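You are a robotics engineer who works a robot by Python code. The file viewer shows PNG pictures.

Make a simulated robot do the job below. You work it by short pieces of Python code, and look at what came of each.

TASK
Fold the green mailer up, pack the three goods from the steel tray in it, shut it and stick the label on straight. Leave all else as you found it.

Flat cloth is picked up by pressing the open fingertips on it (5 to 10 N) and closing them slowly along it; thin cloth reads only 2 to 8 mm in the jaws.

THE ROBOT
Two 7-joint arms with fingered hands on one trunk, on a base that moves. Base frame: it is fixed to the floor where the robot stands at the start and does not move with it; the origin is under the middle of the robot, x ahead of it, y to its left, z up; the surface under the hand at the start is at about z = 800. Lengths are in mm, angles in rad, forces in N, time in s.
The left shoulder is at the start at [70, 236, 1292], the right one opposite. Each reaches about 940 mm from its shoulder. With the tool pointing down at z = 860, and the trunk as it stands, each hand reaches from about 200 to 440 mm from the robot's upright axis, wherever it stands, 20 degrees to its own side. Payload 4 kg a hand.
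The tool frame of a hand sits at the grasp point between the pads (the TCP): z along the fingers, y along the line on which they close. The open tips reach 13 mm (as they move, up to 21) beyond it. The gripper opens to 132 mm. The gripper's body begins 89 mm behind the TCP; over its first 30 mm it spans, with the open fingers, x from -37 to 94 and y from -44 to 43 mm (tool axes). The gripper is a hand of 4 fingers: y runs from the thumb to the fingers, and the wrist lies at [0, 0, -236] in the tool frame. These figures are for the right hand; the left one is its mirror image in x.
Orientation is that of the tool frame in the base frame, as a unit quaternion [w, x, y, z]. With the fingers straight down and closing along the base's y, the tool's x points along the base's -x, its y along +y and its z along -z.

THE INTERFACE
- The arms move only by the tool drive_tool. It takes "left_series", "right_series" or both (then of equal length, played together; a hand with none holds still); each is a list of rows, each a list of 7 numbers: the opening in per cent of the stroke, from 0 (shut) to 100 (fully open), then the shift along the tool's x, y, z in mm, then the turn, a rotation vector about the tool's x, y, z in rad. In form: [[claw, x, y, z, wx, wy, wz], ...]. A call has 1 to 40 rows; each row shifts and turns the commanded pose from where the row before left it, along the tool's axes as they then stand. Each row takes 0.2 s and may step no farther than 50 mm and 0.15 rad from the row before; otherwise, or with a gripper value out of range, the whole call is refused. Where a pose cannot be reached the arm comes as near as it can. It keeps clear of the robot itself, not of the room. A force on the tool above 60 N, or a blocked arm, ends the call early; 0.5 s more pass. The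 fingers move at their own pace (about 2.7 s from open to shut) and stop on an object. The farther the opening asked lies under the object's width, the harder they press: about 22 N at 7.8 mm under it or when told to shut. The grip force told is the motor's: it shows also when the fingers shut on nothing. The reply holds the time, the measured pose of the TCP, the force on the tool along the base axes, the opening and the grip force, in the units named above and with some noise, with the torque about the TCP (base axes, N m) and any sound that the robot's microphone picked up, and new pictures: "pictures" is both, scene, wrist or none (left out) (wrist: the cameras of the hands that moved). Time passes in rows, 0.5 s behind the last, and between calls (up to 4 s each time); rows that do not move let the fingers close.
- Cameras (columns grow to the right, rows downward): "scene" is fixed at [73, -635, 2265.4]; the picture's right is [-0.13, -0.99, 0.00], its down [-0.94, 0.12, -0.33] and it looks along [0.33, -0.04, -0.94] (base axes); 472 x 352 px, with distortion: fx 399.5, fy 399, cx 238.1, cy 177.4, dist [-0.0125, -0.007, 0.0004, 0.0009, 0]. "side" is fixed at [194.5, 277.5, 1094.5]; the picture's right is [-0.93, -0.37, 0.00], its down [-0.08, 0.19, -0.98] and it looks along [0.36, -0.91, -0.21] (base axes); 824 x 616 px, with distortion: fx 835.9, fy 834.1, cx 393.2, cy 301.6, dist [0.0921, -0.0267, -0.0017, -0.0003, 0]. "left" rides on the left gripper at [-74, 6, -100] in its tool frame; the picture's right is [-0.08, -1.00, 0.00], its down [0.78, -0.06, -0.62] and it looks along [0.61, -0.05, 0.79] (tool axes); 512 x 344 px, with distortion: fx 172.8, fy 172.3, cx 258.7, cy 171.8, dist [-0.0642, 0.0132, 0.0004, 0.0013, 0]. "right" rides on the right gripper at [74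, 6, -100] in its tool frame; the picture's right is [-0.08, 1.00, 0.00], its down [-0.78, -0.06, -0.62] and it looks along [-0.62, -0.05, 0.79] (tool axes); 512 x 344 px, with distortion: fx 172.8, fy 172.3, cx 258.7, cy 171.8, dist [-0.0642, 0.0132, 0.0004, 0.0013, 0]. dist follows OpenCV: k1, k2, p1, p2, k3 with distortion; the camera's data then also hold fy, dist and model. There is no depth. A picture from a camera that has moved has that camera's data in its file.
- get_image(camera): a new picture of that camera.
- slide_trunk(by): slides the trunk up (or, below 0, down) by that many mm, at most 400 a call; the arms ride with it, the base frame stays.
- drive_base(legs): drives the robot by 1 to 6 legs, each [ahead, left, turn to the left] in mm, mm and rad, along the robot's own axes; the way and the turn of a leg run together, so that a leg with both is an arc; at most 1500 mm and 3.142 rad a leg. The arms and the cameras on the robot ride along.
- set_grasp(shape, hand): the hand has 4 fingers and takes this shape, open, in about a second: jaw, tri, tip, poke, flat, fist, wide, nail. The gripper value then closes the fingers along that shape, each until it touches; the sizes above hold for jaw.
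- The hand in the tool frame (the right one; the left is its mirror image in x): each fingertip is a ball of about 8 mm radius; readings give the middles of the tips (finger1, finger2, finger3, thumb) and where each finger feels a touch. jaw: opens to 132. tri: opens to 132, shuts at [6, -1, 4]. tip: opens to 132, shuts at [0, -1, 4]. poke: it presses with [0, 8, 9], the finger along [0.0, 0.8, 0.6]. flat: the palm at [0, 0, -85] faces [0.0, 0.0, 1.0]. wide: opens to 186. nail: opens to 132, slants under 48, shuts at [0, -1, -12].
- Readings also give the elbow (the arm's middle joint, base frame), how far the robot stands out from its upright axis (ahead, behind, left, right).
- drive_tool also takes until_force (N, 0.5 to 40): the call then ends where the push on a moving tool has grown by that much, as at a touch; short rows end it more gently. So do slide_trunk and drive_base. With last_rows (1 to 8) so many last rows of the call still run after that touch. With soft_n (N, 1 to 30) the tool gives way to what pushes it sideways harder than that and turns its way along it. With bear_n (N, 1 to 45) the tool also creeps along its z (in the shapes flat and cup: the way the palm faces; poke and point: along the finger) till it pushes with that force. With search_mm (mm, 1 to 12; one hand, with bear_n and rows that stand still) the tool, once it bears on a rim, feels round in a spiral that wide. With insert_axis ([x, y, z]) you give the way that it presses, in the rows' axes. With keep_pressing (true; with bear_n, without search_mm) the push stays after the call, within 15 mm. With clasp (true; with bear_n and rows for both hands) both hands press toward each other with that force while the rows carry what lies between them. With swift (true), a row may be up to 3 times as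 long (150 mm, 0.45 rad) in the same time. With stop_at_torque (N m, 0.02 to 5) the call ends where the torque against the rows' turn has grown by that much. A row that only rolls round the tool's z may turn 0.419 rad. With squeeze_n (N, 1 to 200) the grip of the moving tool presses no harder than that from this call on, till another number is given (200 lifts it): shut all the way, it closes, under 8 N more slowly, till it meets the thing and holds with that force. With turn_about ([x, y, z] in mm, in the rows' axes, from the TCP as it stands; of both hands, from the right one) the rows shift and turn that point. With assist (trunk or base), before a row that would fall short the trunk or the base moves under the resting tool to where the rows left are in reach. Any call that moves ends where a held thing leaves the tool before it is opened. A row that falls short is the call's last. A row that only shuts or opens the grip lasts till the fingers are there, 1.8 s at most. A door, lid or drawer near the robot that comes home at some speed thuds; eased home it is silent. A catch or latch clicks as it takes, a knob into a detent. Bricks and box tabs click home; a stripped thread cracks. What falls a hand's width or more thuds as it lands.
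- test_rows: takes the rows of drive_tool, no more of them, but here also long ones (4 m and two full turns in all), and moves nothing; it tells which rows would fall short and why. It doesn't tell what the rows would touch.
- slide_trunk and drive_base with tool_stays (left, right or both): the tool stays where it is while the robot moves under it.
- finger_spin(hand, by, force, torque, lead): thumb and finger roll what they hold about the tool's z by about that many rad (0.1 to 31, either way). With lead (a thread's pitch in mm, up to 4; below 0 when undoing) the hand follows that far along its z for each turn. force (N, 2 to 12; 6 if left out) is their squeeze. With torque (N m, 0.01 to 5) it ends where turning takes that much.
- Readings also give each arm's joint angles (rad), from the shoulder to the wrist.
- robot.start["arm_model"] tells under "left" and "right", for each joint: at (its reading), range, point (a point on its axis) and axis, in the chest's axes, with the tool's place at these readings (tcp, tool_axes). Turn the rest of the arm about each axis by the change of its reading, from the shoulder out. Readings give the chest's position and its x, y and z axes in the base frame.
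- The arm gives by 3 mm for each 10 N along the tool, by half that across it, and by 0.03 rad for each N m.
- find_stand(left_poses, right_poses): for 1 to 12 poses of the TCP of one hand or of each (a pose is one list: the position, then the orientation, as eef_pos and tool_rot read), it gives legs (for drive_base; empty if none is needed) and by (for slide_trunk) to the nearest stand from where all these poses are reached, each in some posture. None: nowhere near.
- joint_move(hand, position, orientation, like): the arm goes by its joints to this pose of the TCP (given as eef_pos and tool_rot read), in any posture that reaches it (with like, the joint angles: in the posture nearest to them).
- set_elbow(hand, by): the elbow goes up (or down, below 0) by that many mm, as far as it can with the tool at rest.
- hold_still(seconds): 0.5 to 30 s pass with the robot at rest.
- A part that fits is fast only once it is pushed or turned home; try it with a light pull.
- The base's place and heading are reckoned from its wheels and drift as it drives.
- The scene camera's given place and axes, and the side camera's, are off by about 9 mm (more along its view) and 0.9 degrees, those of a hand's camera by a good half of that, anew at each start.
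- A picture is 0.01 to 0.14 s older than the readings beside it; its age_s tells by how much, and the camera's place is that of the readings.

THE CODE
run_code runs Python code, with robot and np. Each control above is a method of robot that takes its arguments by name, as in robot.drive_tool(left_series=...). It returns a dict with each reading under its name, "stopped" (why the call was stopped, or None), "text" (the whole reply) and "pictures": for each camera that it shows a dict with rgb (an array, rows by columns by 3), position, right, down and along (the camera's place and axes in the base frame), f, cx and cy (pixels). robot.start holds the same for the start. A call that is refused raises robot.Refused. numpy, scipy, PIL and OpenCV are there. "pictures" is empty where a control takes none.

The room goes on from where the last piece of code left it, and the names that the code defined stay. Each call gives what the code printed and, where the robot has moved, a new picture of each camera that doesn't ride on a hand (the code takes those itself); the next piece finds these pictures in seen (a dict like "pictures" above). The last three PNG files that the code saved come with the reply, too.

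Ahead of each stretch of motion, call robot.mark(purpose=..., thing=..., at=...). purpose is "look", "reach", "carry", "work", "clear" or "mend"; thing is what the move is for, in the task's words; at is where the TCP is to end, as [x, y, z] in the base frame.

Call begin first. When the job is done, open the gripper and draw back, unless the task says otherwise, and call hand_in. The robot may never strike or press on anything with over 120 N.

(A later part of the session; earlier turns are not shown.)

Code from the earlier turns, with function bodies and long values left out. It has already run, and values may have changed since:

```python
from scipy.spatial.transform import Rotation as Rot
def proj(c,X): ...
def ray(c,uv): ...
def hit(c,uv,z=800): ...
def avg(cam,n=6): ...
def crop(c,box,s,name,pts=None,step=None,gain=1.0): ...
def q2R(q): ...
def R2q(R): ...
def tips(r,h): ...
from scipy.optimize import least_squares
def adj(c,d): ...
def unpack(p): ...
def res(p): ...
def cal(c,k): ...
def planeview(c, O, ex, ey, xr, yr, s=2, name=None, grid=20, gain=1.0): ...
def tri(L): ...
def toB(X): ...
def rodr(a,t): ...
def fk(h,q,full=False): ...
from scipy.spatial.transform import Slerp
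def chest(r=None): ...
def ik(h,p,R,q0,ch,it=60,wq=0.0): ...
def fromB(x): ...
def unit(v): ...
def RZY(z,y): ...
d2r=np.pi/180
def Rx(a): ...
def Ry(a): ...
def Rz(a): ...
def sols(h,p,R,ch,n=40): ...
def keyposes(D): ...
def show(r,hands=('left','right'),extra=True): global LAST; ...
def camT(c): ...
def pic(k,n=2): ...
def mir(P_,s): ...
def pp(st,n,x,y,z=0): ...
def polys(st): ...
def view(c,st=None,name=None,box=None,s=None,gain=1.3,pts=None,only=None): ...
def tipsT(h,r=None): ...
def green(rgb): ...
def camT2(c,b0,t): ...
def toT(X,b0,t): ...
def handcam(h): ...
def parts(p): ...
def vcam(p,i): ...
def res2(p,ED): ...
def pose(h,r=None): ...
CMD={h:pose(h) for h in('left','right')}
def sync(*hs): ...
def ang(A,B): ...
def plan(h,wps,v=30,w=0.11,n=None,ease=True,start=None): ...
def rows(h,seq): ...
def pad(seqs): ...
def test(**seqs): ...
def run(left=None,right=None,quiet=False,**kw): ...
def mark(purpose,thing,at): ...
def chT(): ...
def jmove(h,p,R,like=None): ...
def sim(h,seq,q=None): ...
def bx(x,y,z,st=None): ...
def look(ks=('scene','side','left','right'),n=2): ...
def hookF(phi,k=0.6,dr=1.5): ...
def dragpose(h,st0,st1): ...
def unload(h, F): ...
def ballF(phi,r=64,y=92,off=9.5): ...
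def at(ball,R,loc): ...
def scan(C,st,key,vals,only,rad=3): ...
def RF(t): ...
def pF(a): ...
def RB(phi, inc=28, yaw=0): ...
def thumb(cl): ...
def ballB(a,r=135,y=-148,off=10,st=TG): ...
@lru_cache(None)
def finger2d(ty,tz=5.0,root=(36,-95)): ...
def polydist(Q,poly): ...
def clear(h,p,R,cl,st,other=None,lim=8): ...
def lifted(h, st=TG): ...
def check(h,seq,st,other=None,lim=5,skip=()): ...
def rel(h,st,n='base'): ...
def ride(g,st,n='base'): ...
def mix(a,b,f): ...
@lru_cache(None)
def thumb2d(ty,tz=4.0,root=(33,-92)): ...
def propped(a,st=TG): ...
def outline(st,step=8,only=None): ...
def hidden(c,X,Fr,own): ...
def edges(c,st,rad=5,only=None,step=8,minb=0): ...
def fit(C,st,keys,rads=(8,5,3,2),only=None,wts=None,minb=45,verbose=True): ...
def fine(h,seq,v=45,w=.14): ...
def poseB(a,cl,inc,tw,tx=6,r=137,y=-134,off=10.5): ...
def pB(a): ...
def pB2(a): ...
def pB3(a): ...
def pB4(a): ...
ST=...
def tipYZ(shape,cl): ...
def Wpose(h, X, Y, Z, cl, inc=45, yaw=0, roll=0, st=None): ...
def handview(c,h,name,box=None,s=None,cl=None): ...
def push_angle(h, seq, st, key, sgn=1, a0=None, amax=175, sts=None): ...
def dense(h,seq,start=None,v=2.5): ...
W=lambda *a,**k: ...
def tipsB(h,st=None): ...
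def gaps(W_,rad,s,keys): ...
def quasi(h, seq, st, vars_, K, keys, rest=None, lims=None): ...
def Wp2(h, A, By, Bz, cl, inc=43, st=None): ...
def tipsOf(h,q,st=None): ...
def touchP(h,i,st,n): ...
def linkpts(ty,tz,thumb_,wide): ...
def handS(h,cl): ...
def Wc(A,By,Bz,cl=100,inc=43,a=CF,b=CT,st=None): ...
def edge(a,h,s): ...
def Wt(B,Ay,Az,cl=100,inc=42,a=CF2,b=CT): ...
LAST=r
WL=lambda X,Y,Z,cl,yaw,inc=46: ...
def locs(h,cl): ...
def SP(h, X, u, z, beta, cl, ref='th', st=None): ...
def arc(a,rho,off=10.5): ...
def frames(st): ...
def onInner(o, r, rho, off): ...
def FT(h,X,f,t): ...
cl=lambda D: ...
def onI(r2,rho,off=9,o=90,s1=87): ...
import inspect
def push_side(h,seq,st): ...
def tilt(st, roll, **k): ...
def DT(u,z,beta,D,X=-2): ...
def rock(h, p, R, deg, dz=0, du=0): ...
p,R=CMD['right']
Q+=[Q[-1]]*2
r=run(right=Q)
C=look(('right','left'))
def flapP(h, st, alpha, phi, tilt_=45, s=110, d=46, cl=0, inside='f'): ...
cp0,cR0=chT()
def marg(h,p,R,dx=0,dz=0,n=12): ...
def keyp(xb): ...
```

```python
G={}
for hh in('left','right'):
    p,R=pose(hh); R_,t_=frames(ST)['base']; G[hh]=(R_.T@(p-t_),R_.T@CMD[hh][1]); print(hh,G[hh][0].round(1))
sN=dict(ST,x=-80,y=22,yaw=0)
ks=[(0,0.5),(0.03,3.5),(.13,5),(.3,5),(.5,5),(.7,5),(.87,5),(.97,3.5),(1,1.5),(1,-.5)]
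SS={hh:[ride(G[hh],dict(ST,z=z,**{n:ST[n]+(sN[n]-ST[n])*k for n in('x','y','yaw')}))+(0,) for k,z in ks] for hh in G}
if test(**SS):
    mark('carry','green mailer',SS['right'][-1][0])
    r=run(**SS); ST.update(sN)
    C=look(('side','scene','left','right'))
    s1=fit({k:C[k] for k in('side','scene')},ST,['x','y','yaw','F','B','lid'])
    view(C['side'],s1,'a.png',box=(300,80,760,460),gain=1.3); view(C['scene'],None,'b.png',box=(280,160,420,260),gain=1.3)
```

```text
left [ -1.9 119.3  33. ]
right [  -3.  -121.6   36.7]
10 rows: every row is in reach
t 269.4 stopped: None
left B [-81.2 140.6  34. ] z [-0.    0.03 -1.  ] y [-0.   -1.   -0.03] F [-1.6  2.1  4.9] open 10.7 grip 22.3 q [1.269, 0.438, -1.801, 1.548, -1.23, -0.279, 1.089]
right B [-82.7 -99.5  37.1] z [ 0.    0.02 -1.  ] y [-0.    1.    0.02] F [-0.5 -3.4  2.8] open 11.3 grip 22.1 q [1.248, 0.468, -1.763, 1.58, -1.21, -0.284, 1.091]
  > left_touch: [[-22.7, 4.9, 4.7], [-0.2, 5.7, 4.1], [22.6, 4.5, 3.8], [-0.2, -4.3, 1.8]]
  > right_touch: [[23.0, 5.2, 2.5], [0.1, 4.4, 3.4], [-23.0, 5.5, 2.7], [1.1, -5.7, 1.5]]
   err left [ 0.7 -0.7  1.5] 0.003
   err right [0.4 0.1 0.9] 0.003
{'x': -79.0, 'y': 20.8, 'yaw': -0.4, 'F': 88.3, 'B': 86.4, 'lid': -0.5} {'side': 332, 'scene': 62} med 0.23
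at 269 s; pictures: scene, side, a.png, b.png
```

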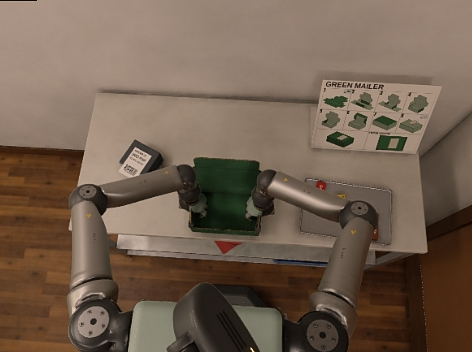

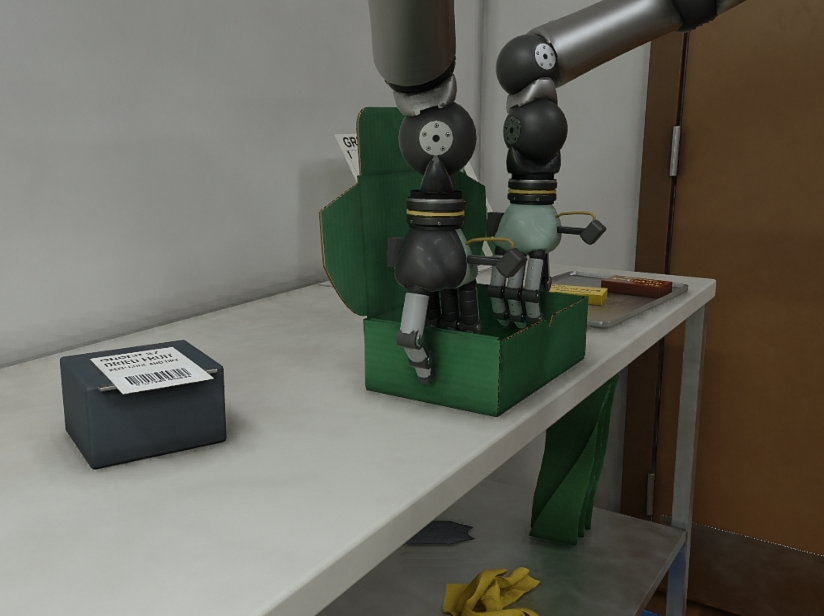

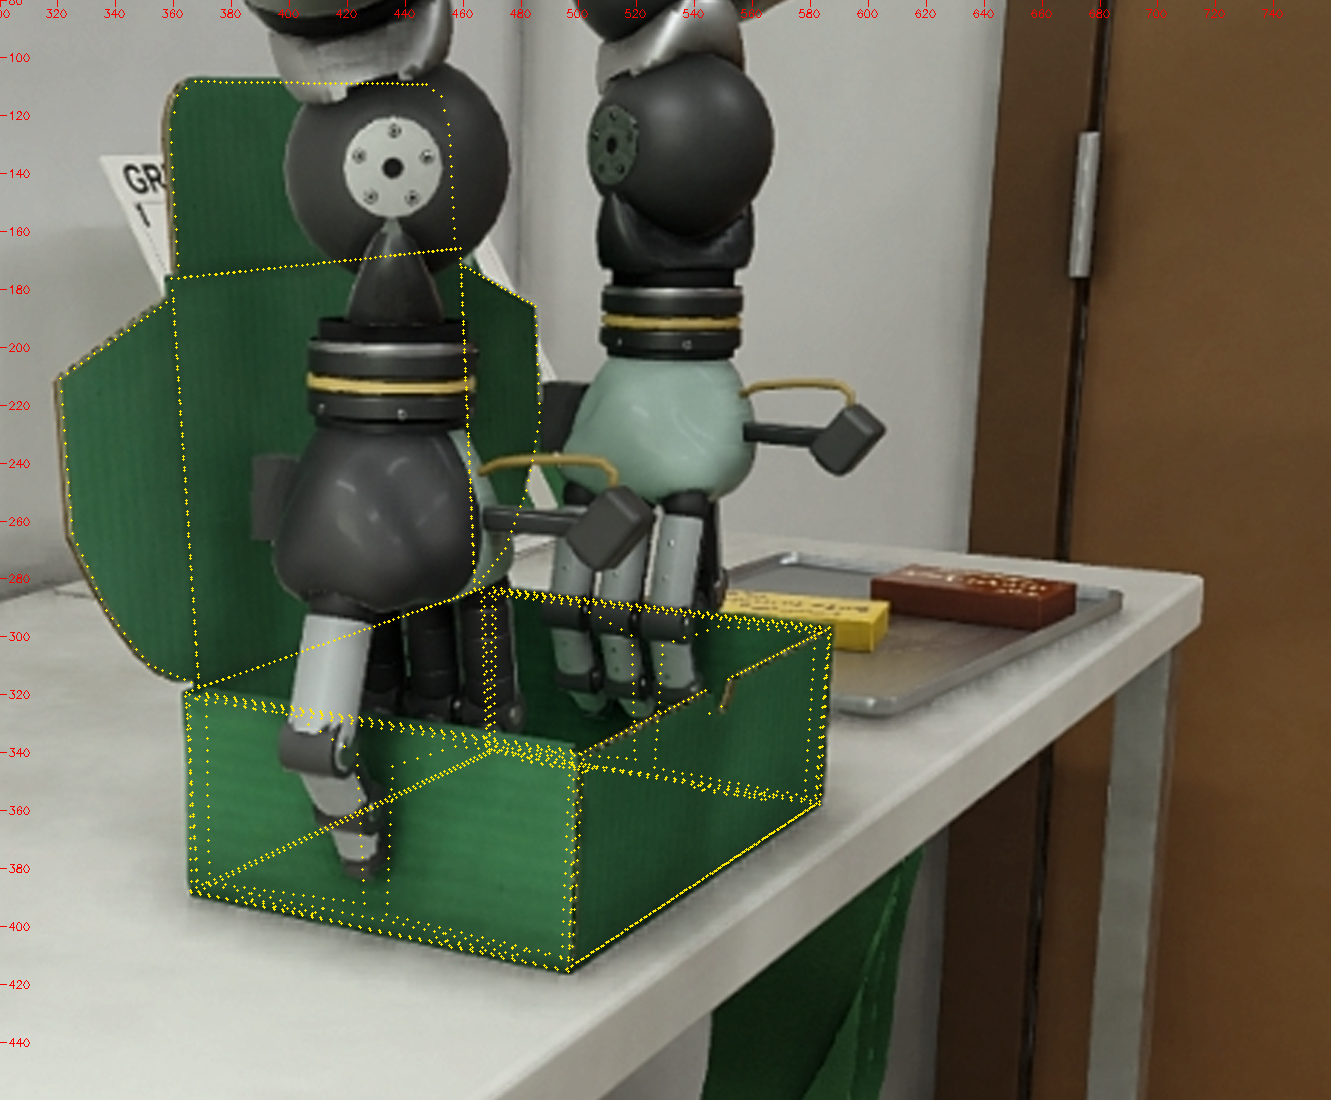

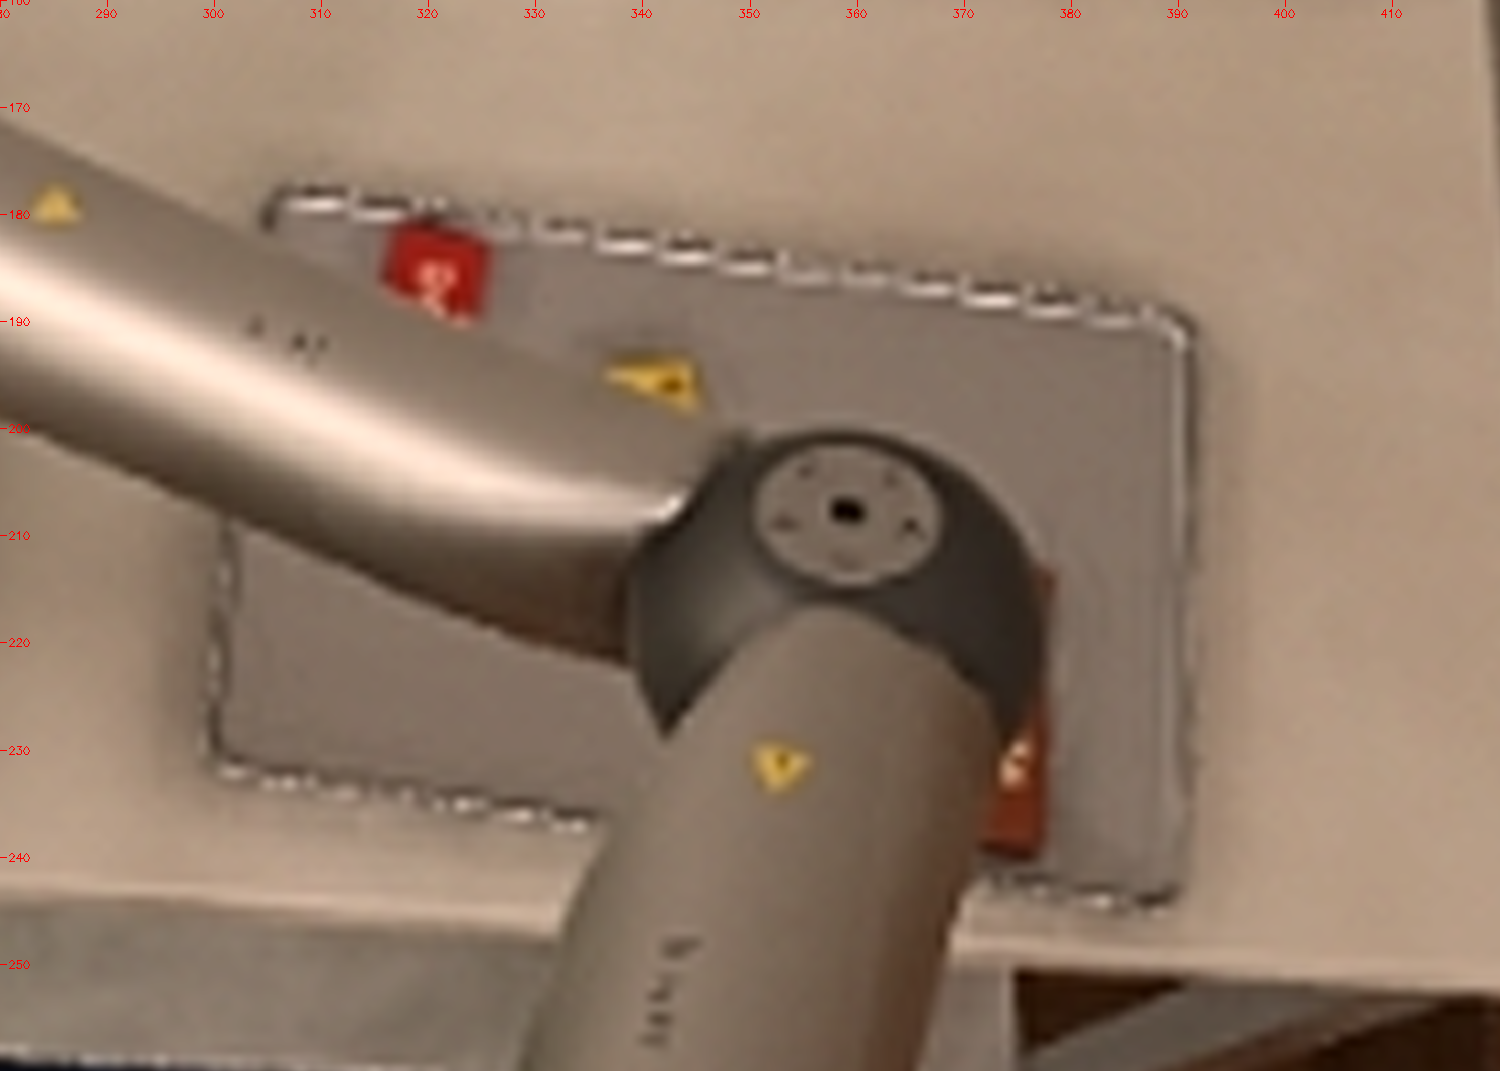

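```python
ST.update(x=-79.5,y=21,yaw=-.3,F=88.5,B=86.4,lid=-.3,dL=0,dR=0,tuck=0)
def sF(al,ph,tk=0,B=None):
    B=B or float(np.interp(ph,[0,12],[ST['B'],90])); return dict(ST,dL=al,dR=al,B=B,lid=ph+90-B-(0 if ph>0 else 90-B),tuck=tk)
def flapP(h,S_,tilt_=45,s=104,d=43,cl=0,back=0,lead=0,inw=0):
    k='dL' if h=='left' else 'dR'; sg=1 if h=='left' else -1
    Rn,t=frames(S_)[k]; a=tilt_*d2r; R2=frames(dict(S_,**{k:S_[k]+lead}))[k][0]
    R=RZY(R2@np.array([-np.cos(a),-sg*np.sin(a),0]),R2@np.array([0,0,1.]))
    return (Rn@np.array([156+s,sg*(110.5+d-inw),-1])+t-R@np.array([0,-1,4.+back]),R,cl)
for tl in(35,45):
  for ph,tk in((45,0),(50,0),(55,0),(50,45),(50,60),(50,70)):
    s=dict(sF(88,ph,tk)); s['lid']=ph; q=flapP('left',s,tl,cl=1)
    print(tl,ph,tk,{k:v for k,v in clear('left',*q,s,None,12).items() if not k.endswith('dL')})
waitL=flapP('left',ST,cl=16,back=58); print(tipsOf('left',waitL))
pl,Rl=CMD['left']; pr,Rr=CMD['right']
sl=Slerp([0,1],Rot.from_matrix(np.array([Rl,waitL[1]])))
SL=[(pl+[0,0,1.5],Rl,7),(pl+[0,0,2],Rl,13)]; SR=[(pr+[0,0,1],Rr,7),(pr+[0,0,2],Rr,13)]
SL+=plan('left',[(pl+[0,0,75],Rl,15),(bx(25,185,185),sl(.4).as_matrix(),16),(bx(70,215,222),sl(.8).as_matrix(),16),waitL],n=22,start=SL[-1][:2])
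RB_=RZY([0,0,-1],[0,1,0])
SR+=plan('right',[(pr+[0,0,75],Rr,15),(pr+[-5,-70,115],RB_,22),(np.array([-95,-440,135.]),RB_,42),(np.array([-97,-520,100.]),RB_,48)],n=22,start=SR[-1][:2])
SL=[(a,b,max(c,13) if i>1 else c) for i,(a,b,c) in enumerate(SL)]; SR=[(a,b,max(c,13) if i>1 else c) for i,(a,b,c) in enumerate(SR)]
check('left',dense('left',SL)[8:],ST,lim=15); check('right',dense('right',SR)[8:],ST,lim=15); test(left=SL,right=SR)
print(max(np.linalg.norm(r_[1:4]) for r_ in rows('right',SR)),max(np.linalg.norm(r_[4:]) for r_ in rows('left',SL)))
```

```text
35 45 0 {}
35 50 0 {'f1m-F': 2.9, 'f1p-F': 4.6, 'f1tip-sL': 7.7, 'f1d-sL': 9.9, 'f1tip-iL': 7.7, 'f1d-iL': 9.9}
35 55 0 {'f1m-F': -9.5, 'f1p-F': -4.7, 'f1tip-eFL': 8.4, 'f1d-eFL': 11.0, 'f1tip-oL': 10.8, 'f1tip-sL': 3.8, 'f1d-sL': 6.7, 'f1tip-iL': 3.8, 'f1d-iL': 6.7}
35 50 45 {'f1m-F': 2.9, 'f1p-F': 4.6, 'f1tip-sL': 7.7, 'f1d-sL': 9.9, 'f1tip-iL': 7.7, 'f1d-iL': 9.9}
35 50 60 {'f1m-F': 2.9, 'f1p-F': 4.6, 'f3p-tuck': 0.7, 'f1tip-sL': 7.7, 'f1d-sL': 9.9, 'f1tip-iL': 7.7, 'f1d-iL': 9.9}
35 50 70 {'f1m-F': 2.9, 'f1p-F': 4.6, 'f3m-tuck': 4.2, 'f3p-tuck': -10.1, 'f1tip-sL': 7.7, 'f1d-sL': 9.9, 'f1tip-iL': 7.7, 'f1d-iL': 9.9}
45 45 0 {'f1m-F': 9.3, 'f1p-F': 7.8}
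45 50 0 {'f1m-F': -2.5, 'f1p-F': -5.8, 'f1tip-sL': 7.8, 'f1d-sL': 9.7, 'f1tip-iL': 7.8, 'f1d-iL': 9.7}
45 55 0 {'f1m-F': -5.0, 'f1p-F': -9.3, 'f2m-F': 4.1, 'f2p-F': 3.6, 'f1tip-eFL': 9.2, 'f1d-eFL': 11.1, 'f1tip-oL': 11.0, 'f1tip-sL': 4.0, 'f1d-sL': 6.8, 'f1tip-iL': 4.0, 'f1d-iL': 6.8, 'cam-table': -0.8}
45 50 45 {'f1m-F': -2.5, 'f1p-F': -5.8, 'f1tip-sL': 7.8, 'f1d-sL': 9.7, 'f1tip-iL': 7.8, 'f1d-iL': 9.7}
45 50 60 {'f1m-F': -2.5, 'f1p-F': -5.8, 'f1tip-sL': 7.8, 'f1d-sL': 9.7, 'f1tip-iL': 7.8, 'f1d-iL': 9.7}
45 50 70 {'f1m-F': -2.5, 'f1p-F': -5.8, 'f3m-tuck': 9.2, 'f3p-tuck': 2.1, 'f1tip-sL': 7.8, 'f1d-sL': 9.7, 'f1tip-iL': 7.8, 'f1d-iL': 9.7}
{'f1tip': [68.0, 210.0, 206.0], 'f2tip': [69.0, 194.0, 222.0], 'f3tip': [70.0, 178.0, 238.0], 'thtip': [116.0, 195.0, 219.0], 'cam': [89.0, 308.0, 262.0]}
left clearances {'f3tip-iL': (6.0, 0), 'f3tip-sL': (6.0, 18), 'f2tip-iL': (6.2, 0), 'f2tip-sL': (6.2, 18), 'f1tip-iL': (6.3, 0), 'f1tip-sL': (6.3, 18), 'thtip-oL': (9.1, 0), 'thtip-sL': (9.1, 17), 'f3d-iL': (9.2, 0), 'f3d-sL': (9.2, 16), 'f2d-iL': (9.3, 0), 'f2d-sL': (9.3, 17), 'f3tip-eBL': (9.5, 0), 'f1d-iL': (9.5, 0)}
right clearances {'f1tip-iR': (5.9, 0), 'f1tip-sR': (5.9, 16), 'f2tip-iR': (6.1, 0), 'f2tip-sR': (6.1, 16), 'f3tip-iR': (6.3, 0), 'f3tip-sR': (6.3, 16), 'f1d-iR': (8.9, 0), 'f1d-sR': (8.9, 14), 'f2d-iR': (9.1, 0), 'f2d-sR': (9.1, 14), 'thtip-oR': (9.2, 0), 'f3d-iR': (9.2, 0), 'thtip-sR': (9.2, 16), 'f3d-sR': (9.3, 14)}
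24 rows: every row is in reach
29.82649459256937 0.11227616978020953
at 269 s; pictures: scene, side
```

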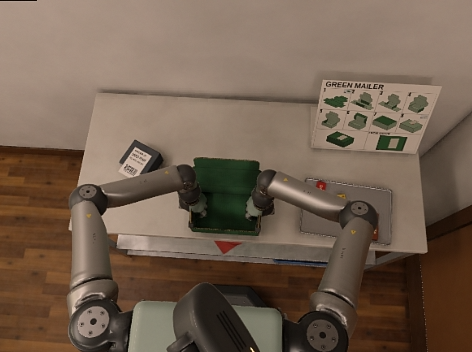

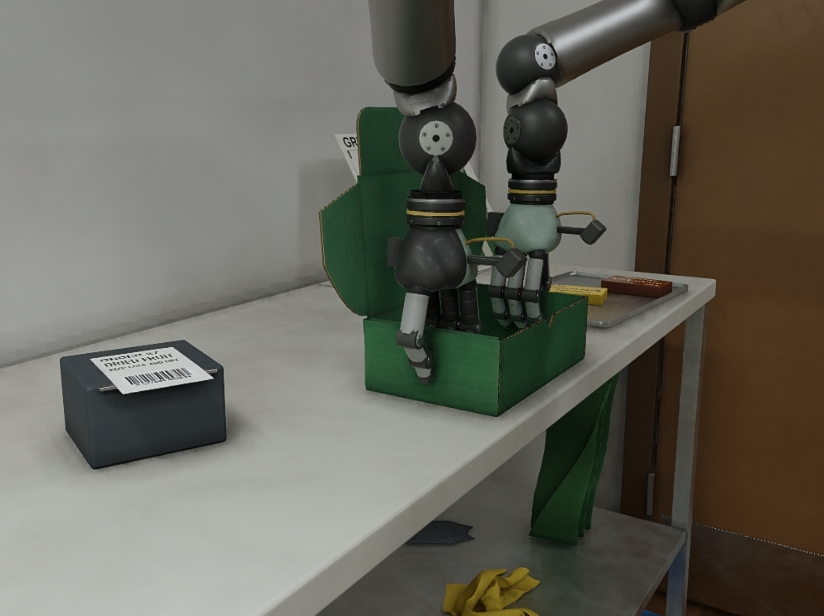

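```python
waitL=flapP('left',ST,35,cl=16,back=62); print(tipsOf('left',waitL))
sl=Slerp([0,1],Rot.from_matrix(np.array([Rl,waitL[1]])))
SL=[(pl+[0,0,1.5],Rl,7),(pl+[0,0,2],Rl,13)]
SL+=plan('left',[(pl+[0,0,75],Rl,15),(bx(25,185,190),sl(.4).as_matrix(),16),(bx(70,205,230),sl(.8).as_matrix(),16),waitL],n=22,start=SL[-1][:2])
SL=[(a,b,max(c,13) if i>1 else c) for i,(a,b,c) in enumerate(SL)]
o=check('left',dense('left',SL)[40:],ST,lim=15)
if test(left=SL,right=SR):
    mark('clear','green mailer',SR[6][0]); r=run(left=SL[:7],right=SR[:7],quiet=True); print(r['stopped'],[l for l in r['text'].split('\n') if 'heard' in l])
    mark('reach','date paste in the steel tray',SR[-1][0]); r=run(left=SL[7:],right=SR[7:])
    C=look(('side','scene','left','right'),3)
    s1=fit({k:C[k] for k in('side','scene')},ST,['x','y','yaw','F','B','lid'])
    view(C['side'],None,'a.png',box=(300,80,760,460),gain=1.3); view(C['right'],None,'b.png',gain=1.1); view(C['scene'],None,'c.png',box=(160,140,300,250),gain=2)
```

```text
{'f1tip': [69.0, 207.0, 218.0], 'f2tip': [70.0, 188.0, 232.0], 'f3tip': [71.0, 170.0, 245.0], 'thtip': [117.0, 189.0, 229.0], 'cam': [91.0, 294.0, 291.0]}
left clearances {}
24 rows: every row is in reach
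None []
t 277.1 stopped: None
left B [ 14.3 212.3 234. ] z [-0.05 -0.57 -0.82] y [-1.    0.    0.07] F [ 0.1  0.2 -0.3] open 28.8 grip 0.0 q [1.686, 0.82, -1.955, 1.456, -0.911, 0.623, -0.787]
right B [ -96.7 -519.2   99.4] z [ 0.  0. -1.] y [-0.  1.  0.] F [-0.5 -0.8  0.7] open 87.0 grip 0.0 q [1.576, 1.234, -2.066, 1.466, -1.077, 0.051, 0.251]
   err left [-0.3  0.4 -0.1] 0.005
   err right [ 0.3  0.8 -0.6] 0.002
{'x': -78.7, 'y': 20.4, 'yaw': -0.6, 'F': 87.8, 'B': 85.7, 'lid': 0.4} {'side': 461, 'scene': 355} med 0.58
at 277 s; pictures: scene, side, a.png, b.png, c.png
```

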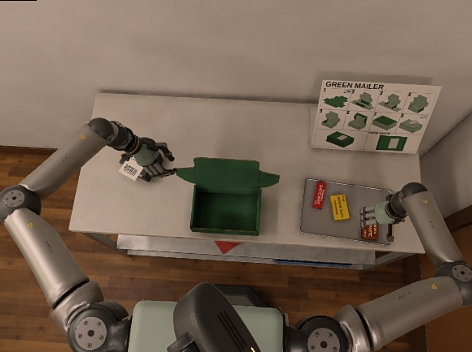

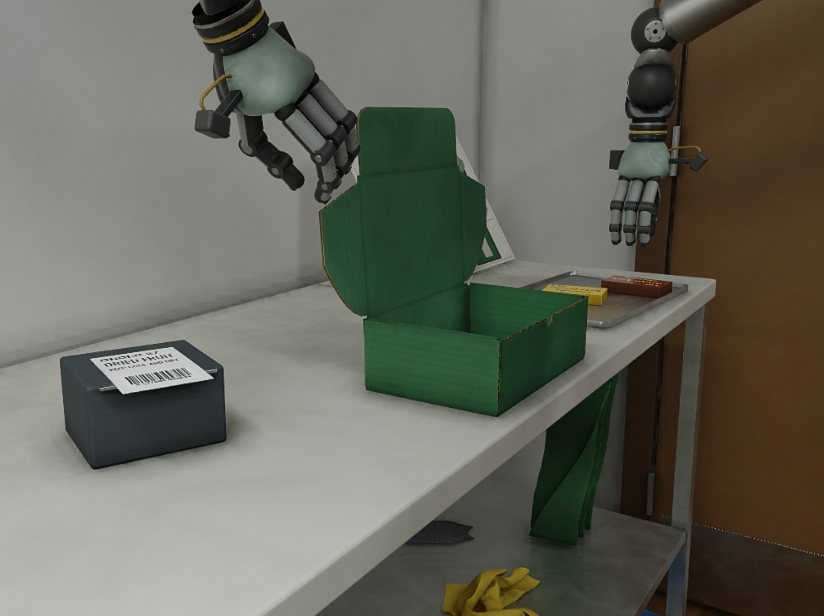

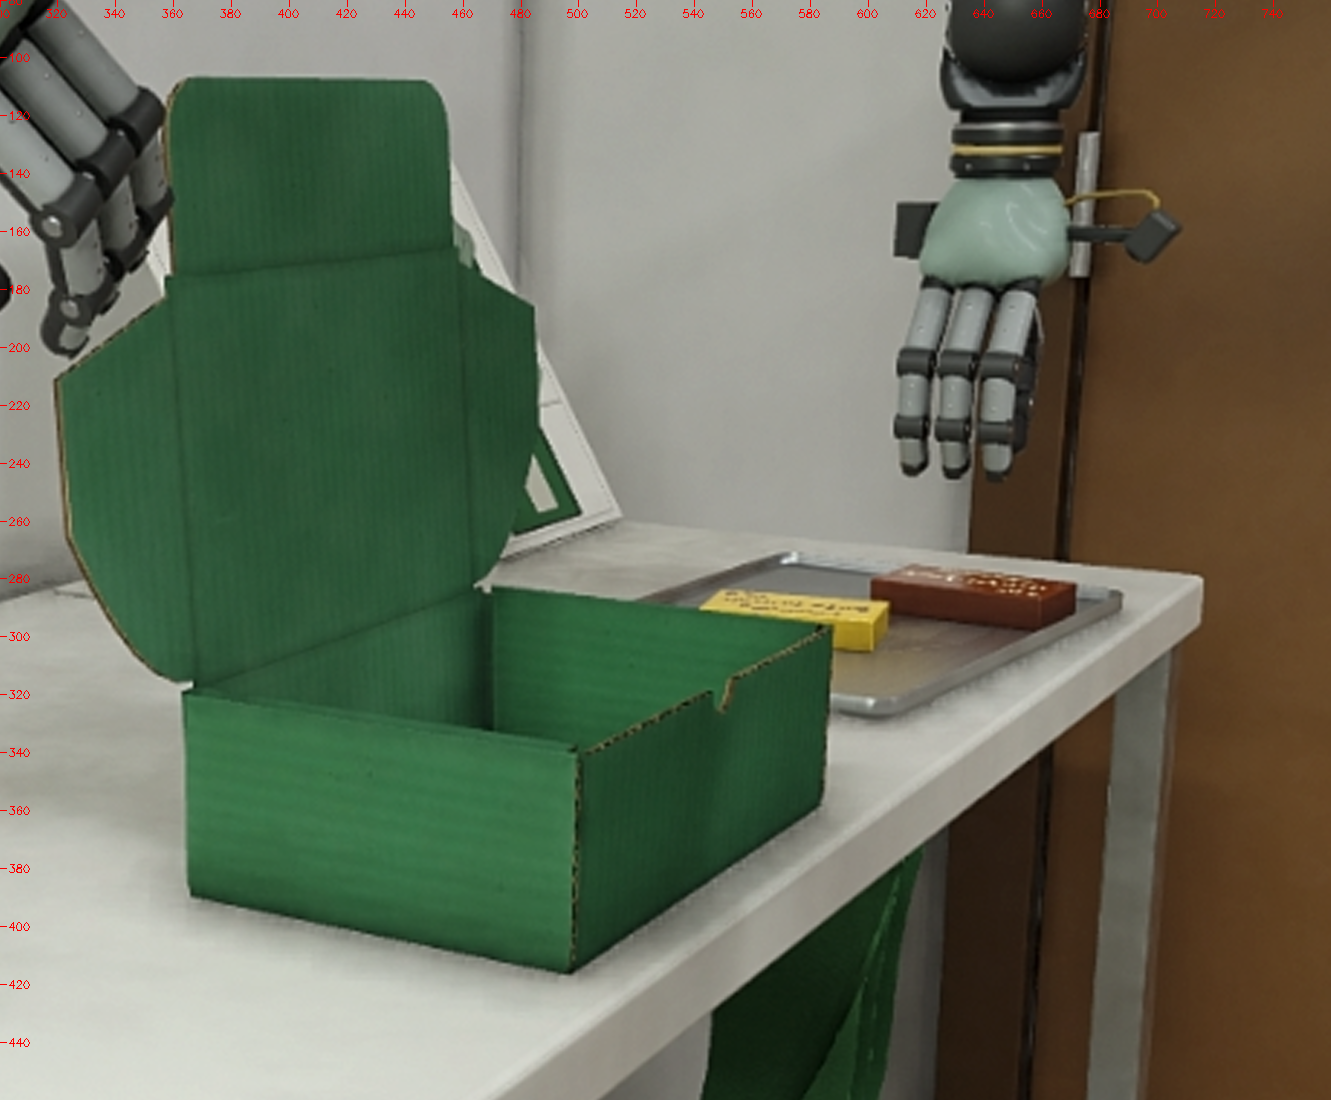

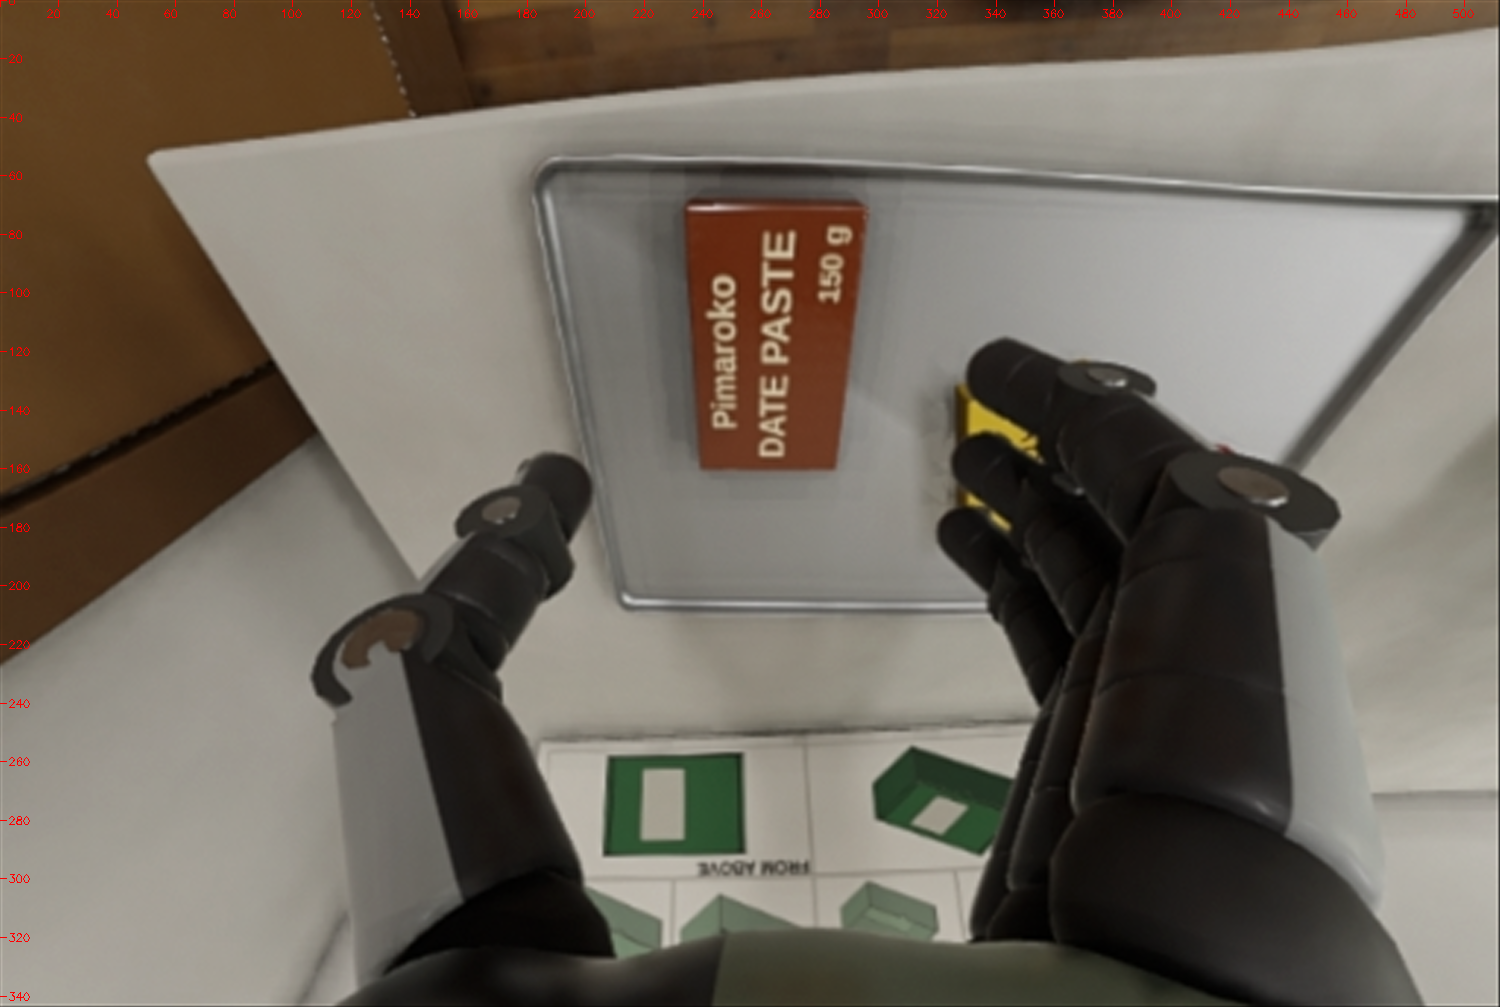

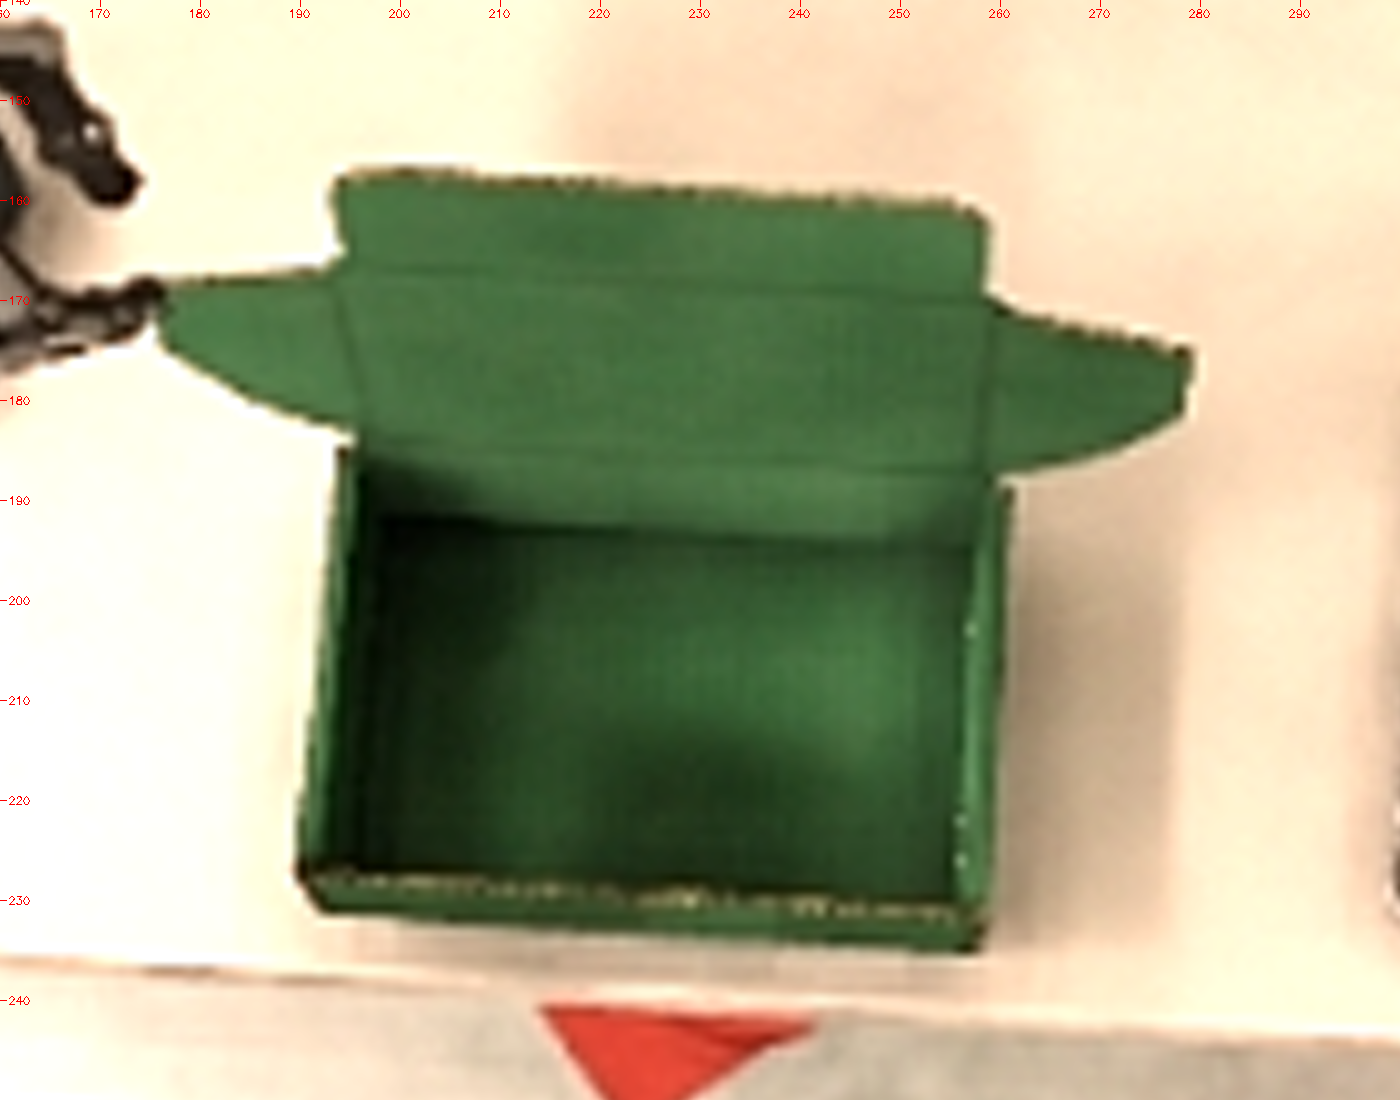

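```python
ST.update(x=-79,y=20.7,yaw=-.5,F=88,B=86,lid=0.2)
view(C['side'],None,'a.png',box=(530,265,695,335),gain=1.5); view(C['scene'],None,'b.png',box=(295,170,400,250),gain=1.3)
for z in(22,25,28): print(z,hit(C['right'],[(234.5,70.5),(296,71.5),(285.5,160),(239,160)],z).round(1)[:,:2].tolist())
CG=C
```

```text
22 [[-151.3, -539.8], [-146.8, -484.7], [-51.0, -492.1], [-54.9, -548.7]]
25 [[-151.6, -539.4], [-147.2, -485.3], [-53.0, -492.5], [-56.9, -548.1]]
28 [[-152.0, -539.0], [-147.6, -485.8], [-55.1, -492.9], [-58.8, -547.6]]
at 277 s; pictures: a.png, b.png
```

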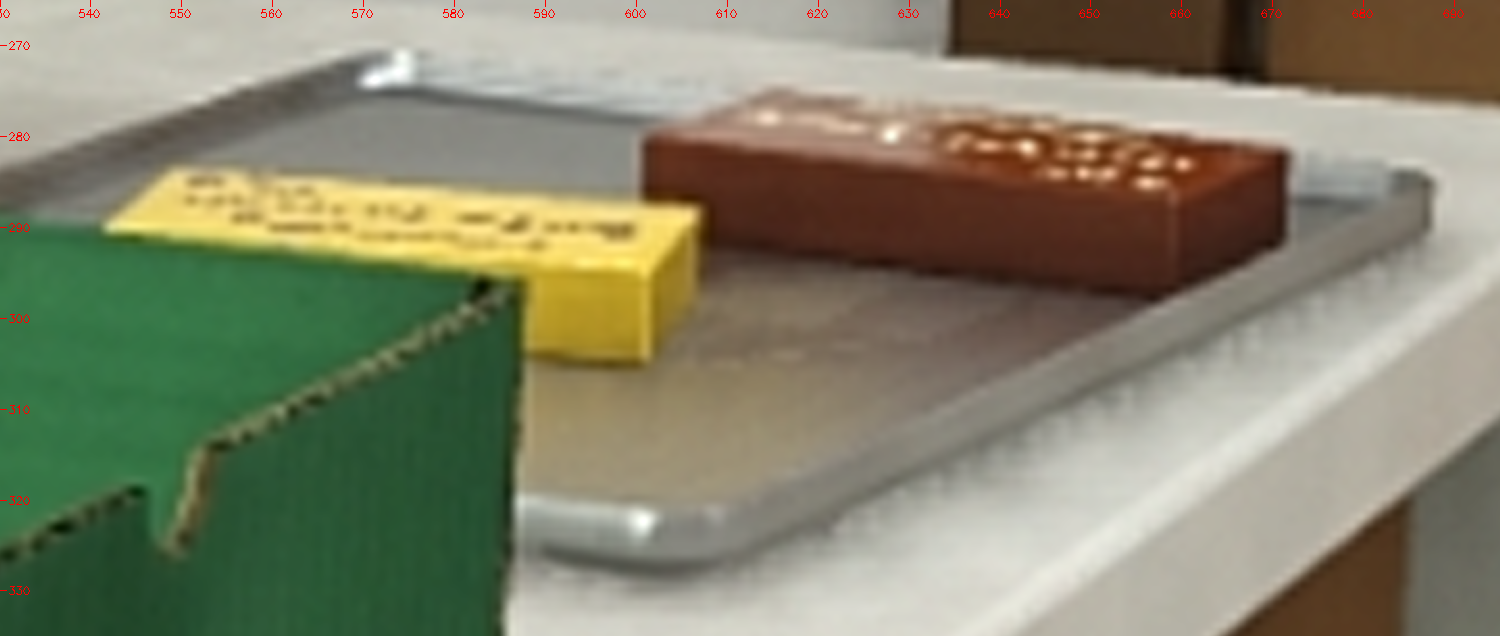

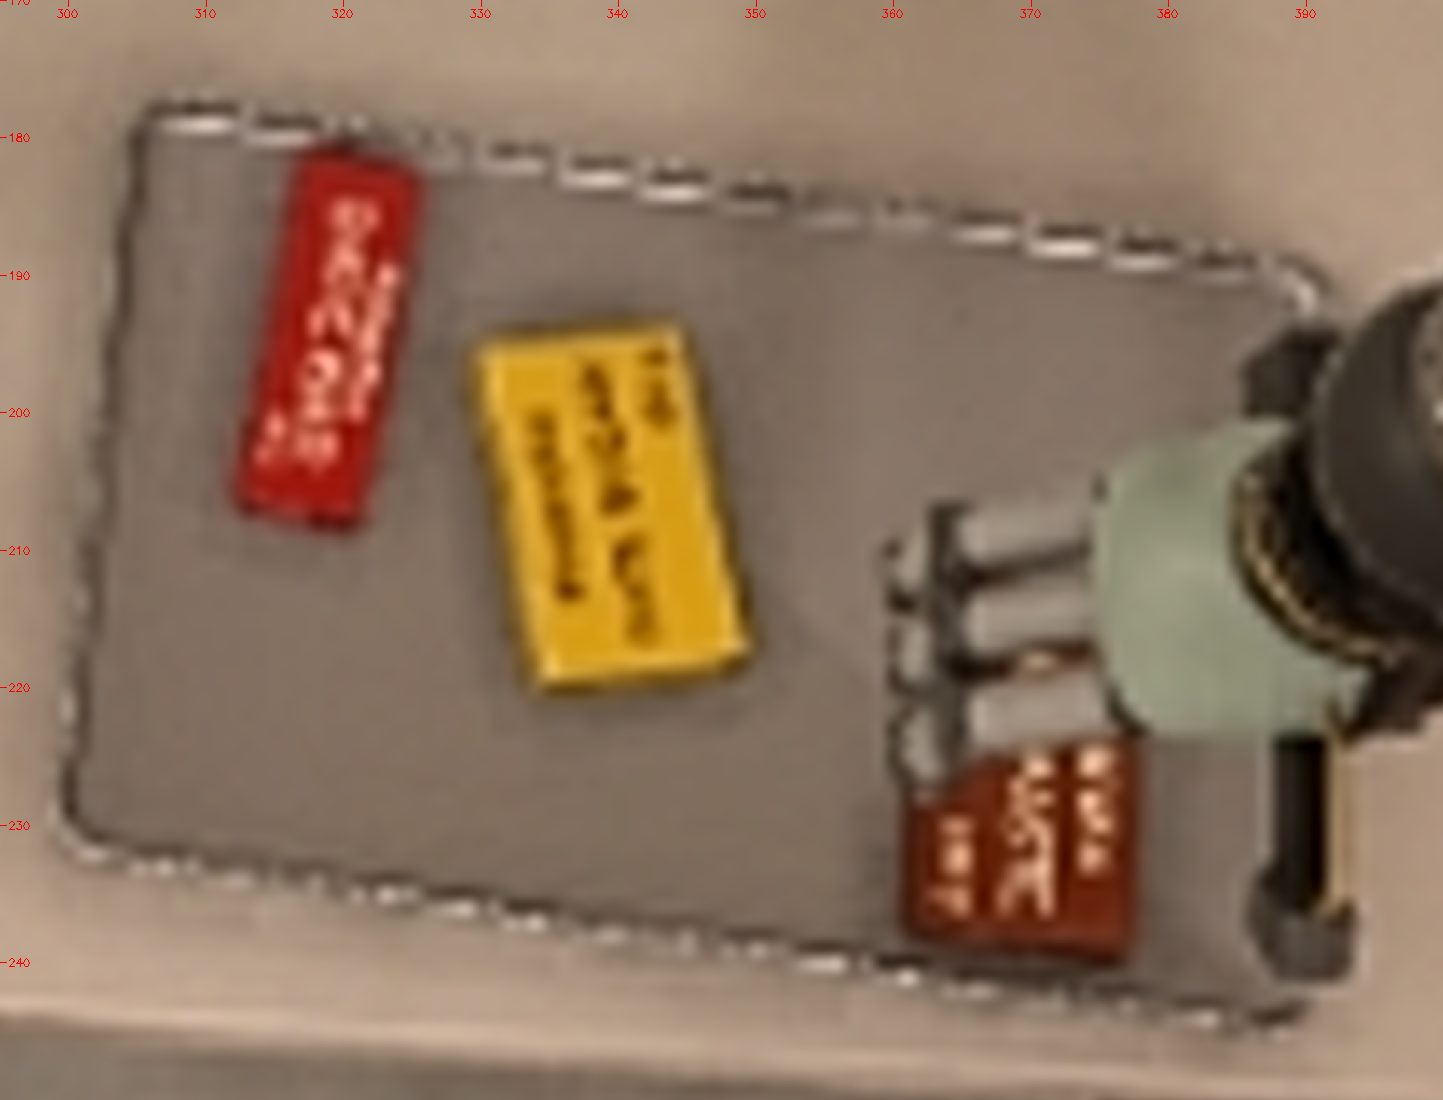

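```python
def fitbox(obs,x0):
    # obs: (camera, (sx,sy,top), uv); x = cx,cy,yaw,L,W,z0,z1
    def P(x,k): return np.r_[(Rz(x[2])@np.array([k[0]*x[3]/2,k[1]*x[4]/2,0]))[:2]+x[:2],x[6] if k[2] else x[5]]
    def rs(x): return np.r_[np.concatenate([proj(c,P(x,k))[0]-uv for c,k,uv in obs]),(x[5]-0)/3,(x[6]-x0[6])/8]
    so=least_squares(rs,np.array(x0,float)); print(so.x.round(1),'rms',np.sqrt(np.mean(so.fun**2)).round(2)); return so.x
cS,cC,cR=CG['side'],CG['scene'],CG['right']
BR=fitbox([(cR,(-1,-1,1),(234.5,70.5)),(cR,(-1,1,1),(296,71.5)),(cR,(1,1,1),(285.5,160)),(cR,(1,-1,1),(239,160)),
 (cS,(1,1,1),(600.8,280)),(cS,(1,-1,1),(614.5,275)),(cS,(-1,-1,1),(671.8,281.3)),(cS,(-1,1,1),(659.3,285.7)),(cS,(-1,1,0),(658.7,298)),
 (cC,(-1,1,1),(361.3,238)),(cC,(-1,-1,1),(377.3,239.3))],[-100,-516,-5,98,56,0,22])
YE=fitbox([(cC,(1,1,1),(329.8,195)),(cC,(1,-1,1),(344.8,193.7)),(cC,(-1,-1,1),(349.5,217.8)),(cC,(-1,1,1),(334,220.2)),
 (cS,(1,1,1),(541.3,290)),(cS,(1,-1,1),(549,283.3)),(cS,(-1,-1,1),(607.5,287.8)),(cS,(-1,1,1),(601.6,294.5)),(cS,(-1,1,0),(601.3,305))],[-32,-405,12,95,58,0,20])
print(hit(cC,[(316.7,180.7),(325.7,182),(321.3,208.7),(312,207.3)],15).round(1))
```

```text
[ -99.6 -516.1   -4.7   98.1   56.5    1.6   20.2] rms 0.58
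[ -33.8 -404.3    9.7   94.5   57.7    1.9   18.9] rms 0.27
[[  64.9 -319.5   15. ]
 [  61.7 -354.1   15. ]
 [ -45.8 -336.6   15. ]
 [ -42.4 -301.6   15. ]]
at 277 s; pictures: none, as the robot has not moved
```

```python
def VP(x,y,z,yaw,cl): return (np.array([x,y,z],float),Rz(yaw)@RZY([0,0,-1],[0,1,0]),cl)
def inbox(X,Y,z,cl): p=bx(X,Y,z); return VP(p[0],p[1],p[2],ST['yaw'],cl)
for Y in(33,36,39,-39,-42,-45):
    print(Y,{k:v for k,v in clear('right',*inbox(0,Y,15,34),ST,None,14).items() if 'base' not in k and 'table' not in k and 'f2' not in k and 'f3' not in k})
S=plan('right',[VP(-100,-515.5,55,-4.7,44)+(16,),VP(-100,-515.5,17.5,-4.7,40)+(11,)])
S+=[VP(-100,-515.5,17.5,-4.7,c) for c in(33,26,22,22,22)]
mark('reach','date paste',S[-1][0]); r=run(right=S,squeeze_n=12); print(tipsT('right').round(1))
view(pic('right'),None,'c.png')
```

```text
33 {}
36 {'f1m-iL': 13.1}
39 {'f1m-eFL': 13.6, 'f1d-iL': 11.3, 'f1m-iL': 10.1, 'f1p-iL': 13.3}
-39 {'thm-eFR': 10.3, 'thm-eBR': 11.0, 'thm-oR': 12.8, 'thm-sR': 11.6, 'thp-sR': 11.5, 'thm-iR': 5.8, 'thp-iR': 10.1}
-42 {'thm-eFR': 7.5, 'thp-eFR': 12.9, 'thm-eBR': 8.3, 'thp-eBR': 12.9, 'thm-oR': 9.8, 'thm-sR': 9.4, 'thp-sR': 8.7, 'thd-iR': 13.8, 'thm-iR': 2.8, 'thp-iR': 7.1}
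-45 {'thm-eFR': 4.7, 'thp-eFR': 10.2, 'thm-eBR': 5.6, 'thp-eBR': 10.2, 'thm-oR': 6.8, 'thp-oR': 11.1, 'thm-sR': 7.5, 'thp-sR': 5.9, 'thd-iR': 10.8, 'thm-iR': -0.2, 'thp-iR': 4.1}
t 281.0 stopped: None
right B [-100.5 -514.6   18.5] z [ 0.  0. -1.] y [0.08 1.   0.  ] F [ 0.1  0.  -0. ] open 53.8 grip 12.0 q [1.361, 1.127, -2.063, 1.328, -0.88, 0.066, 0.335]
  > right_touch: [[23.4, 28.8, 5.3], [-1.0, 29.0, 4.7], [-22.5, 29.7, 5.0], [-0.3, -28.8, 3.3]]
   err right [-0.5  0.9  1. ] 0.006
[[-120.5 -477.2   13.5]
 [ -97.8 -479.4   13.2]
 [ -75.  -481.5   13.5]
 [-103.9 -550.5   15.5]]
at 281 s; pictures: scene, side, c.png
```

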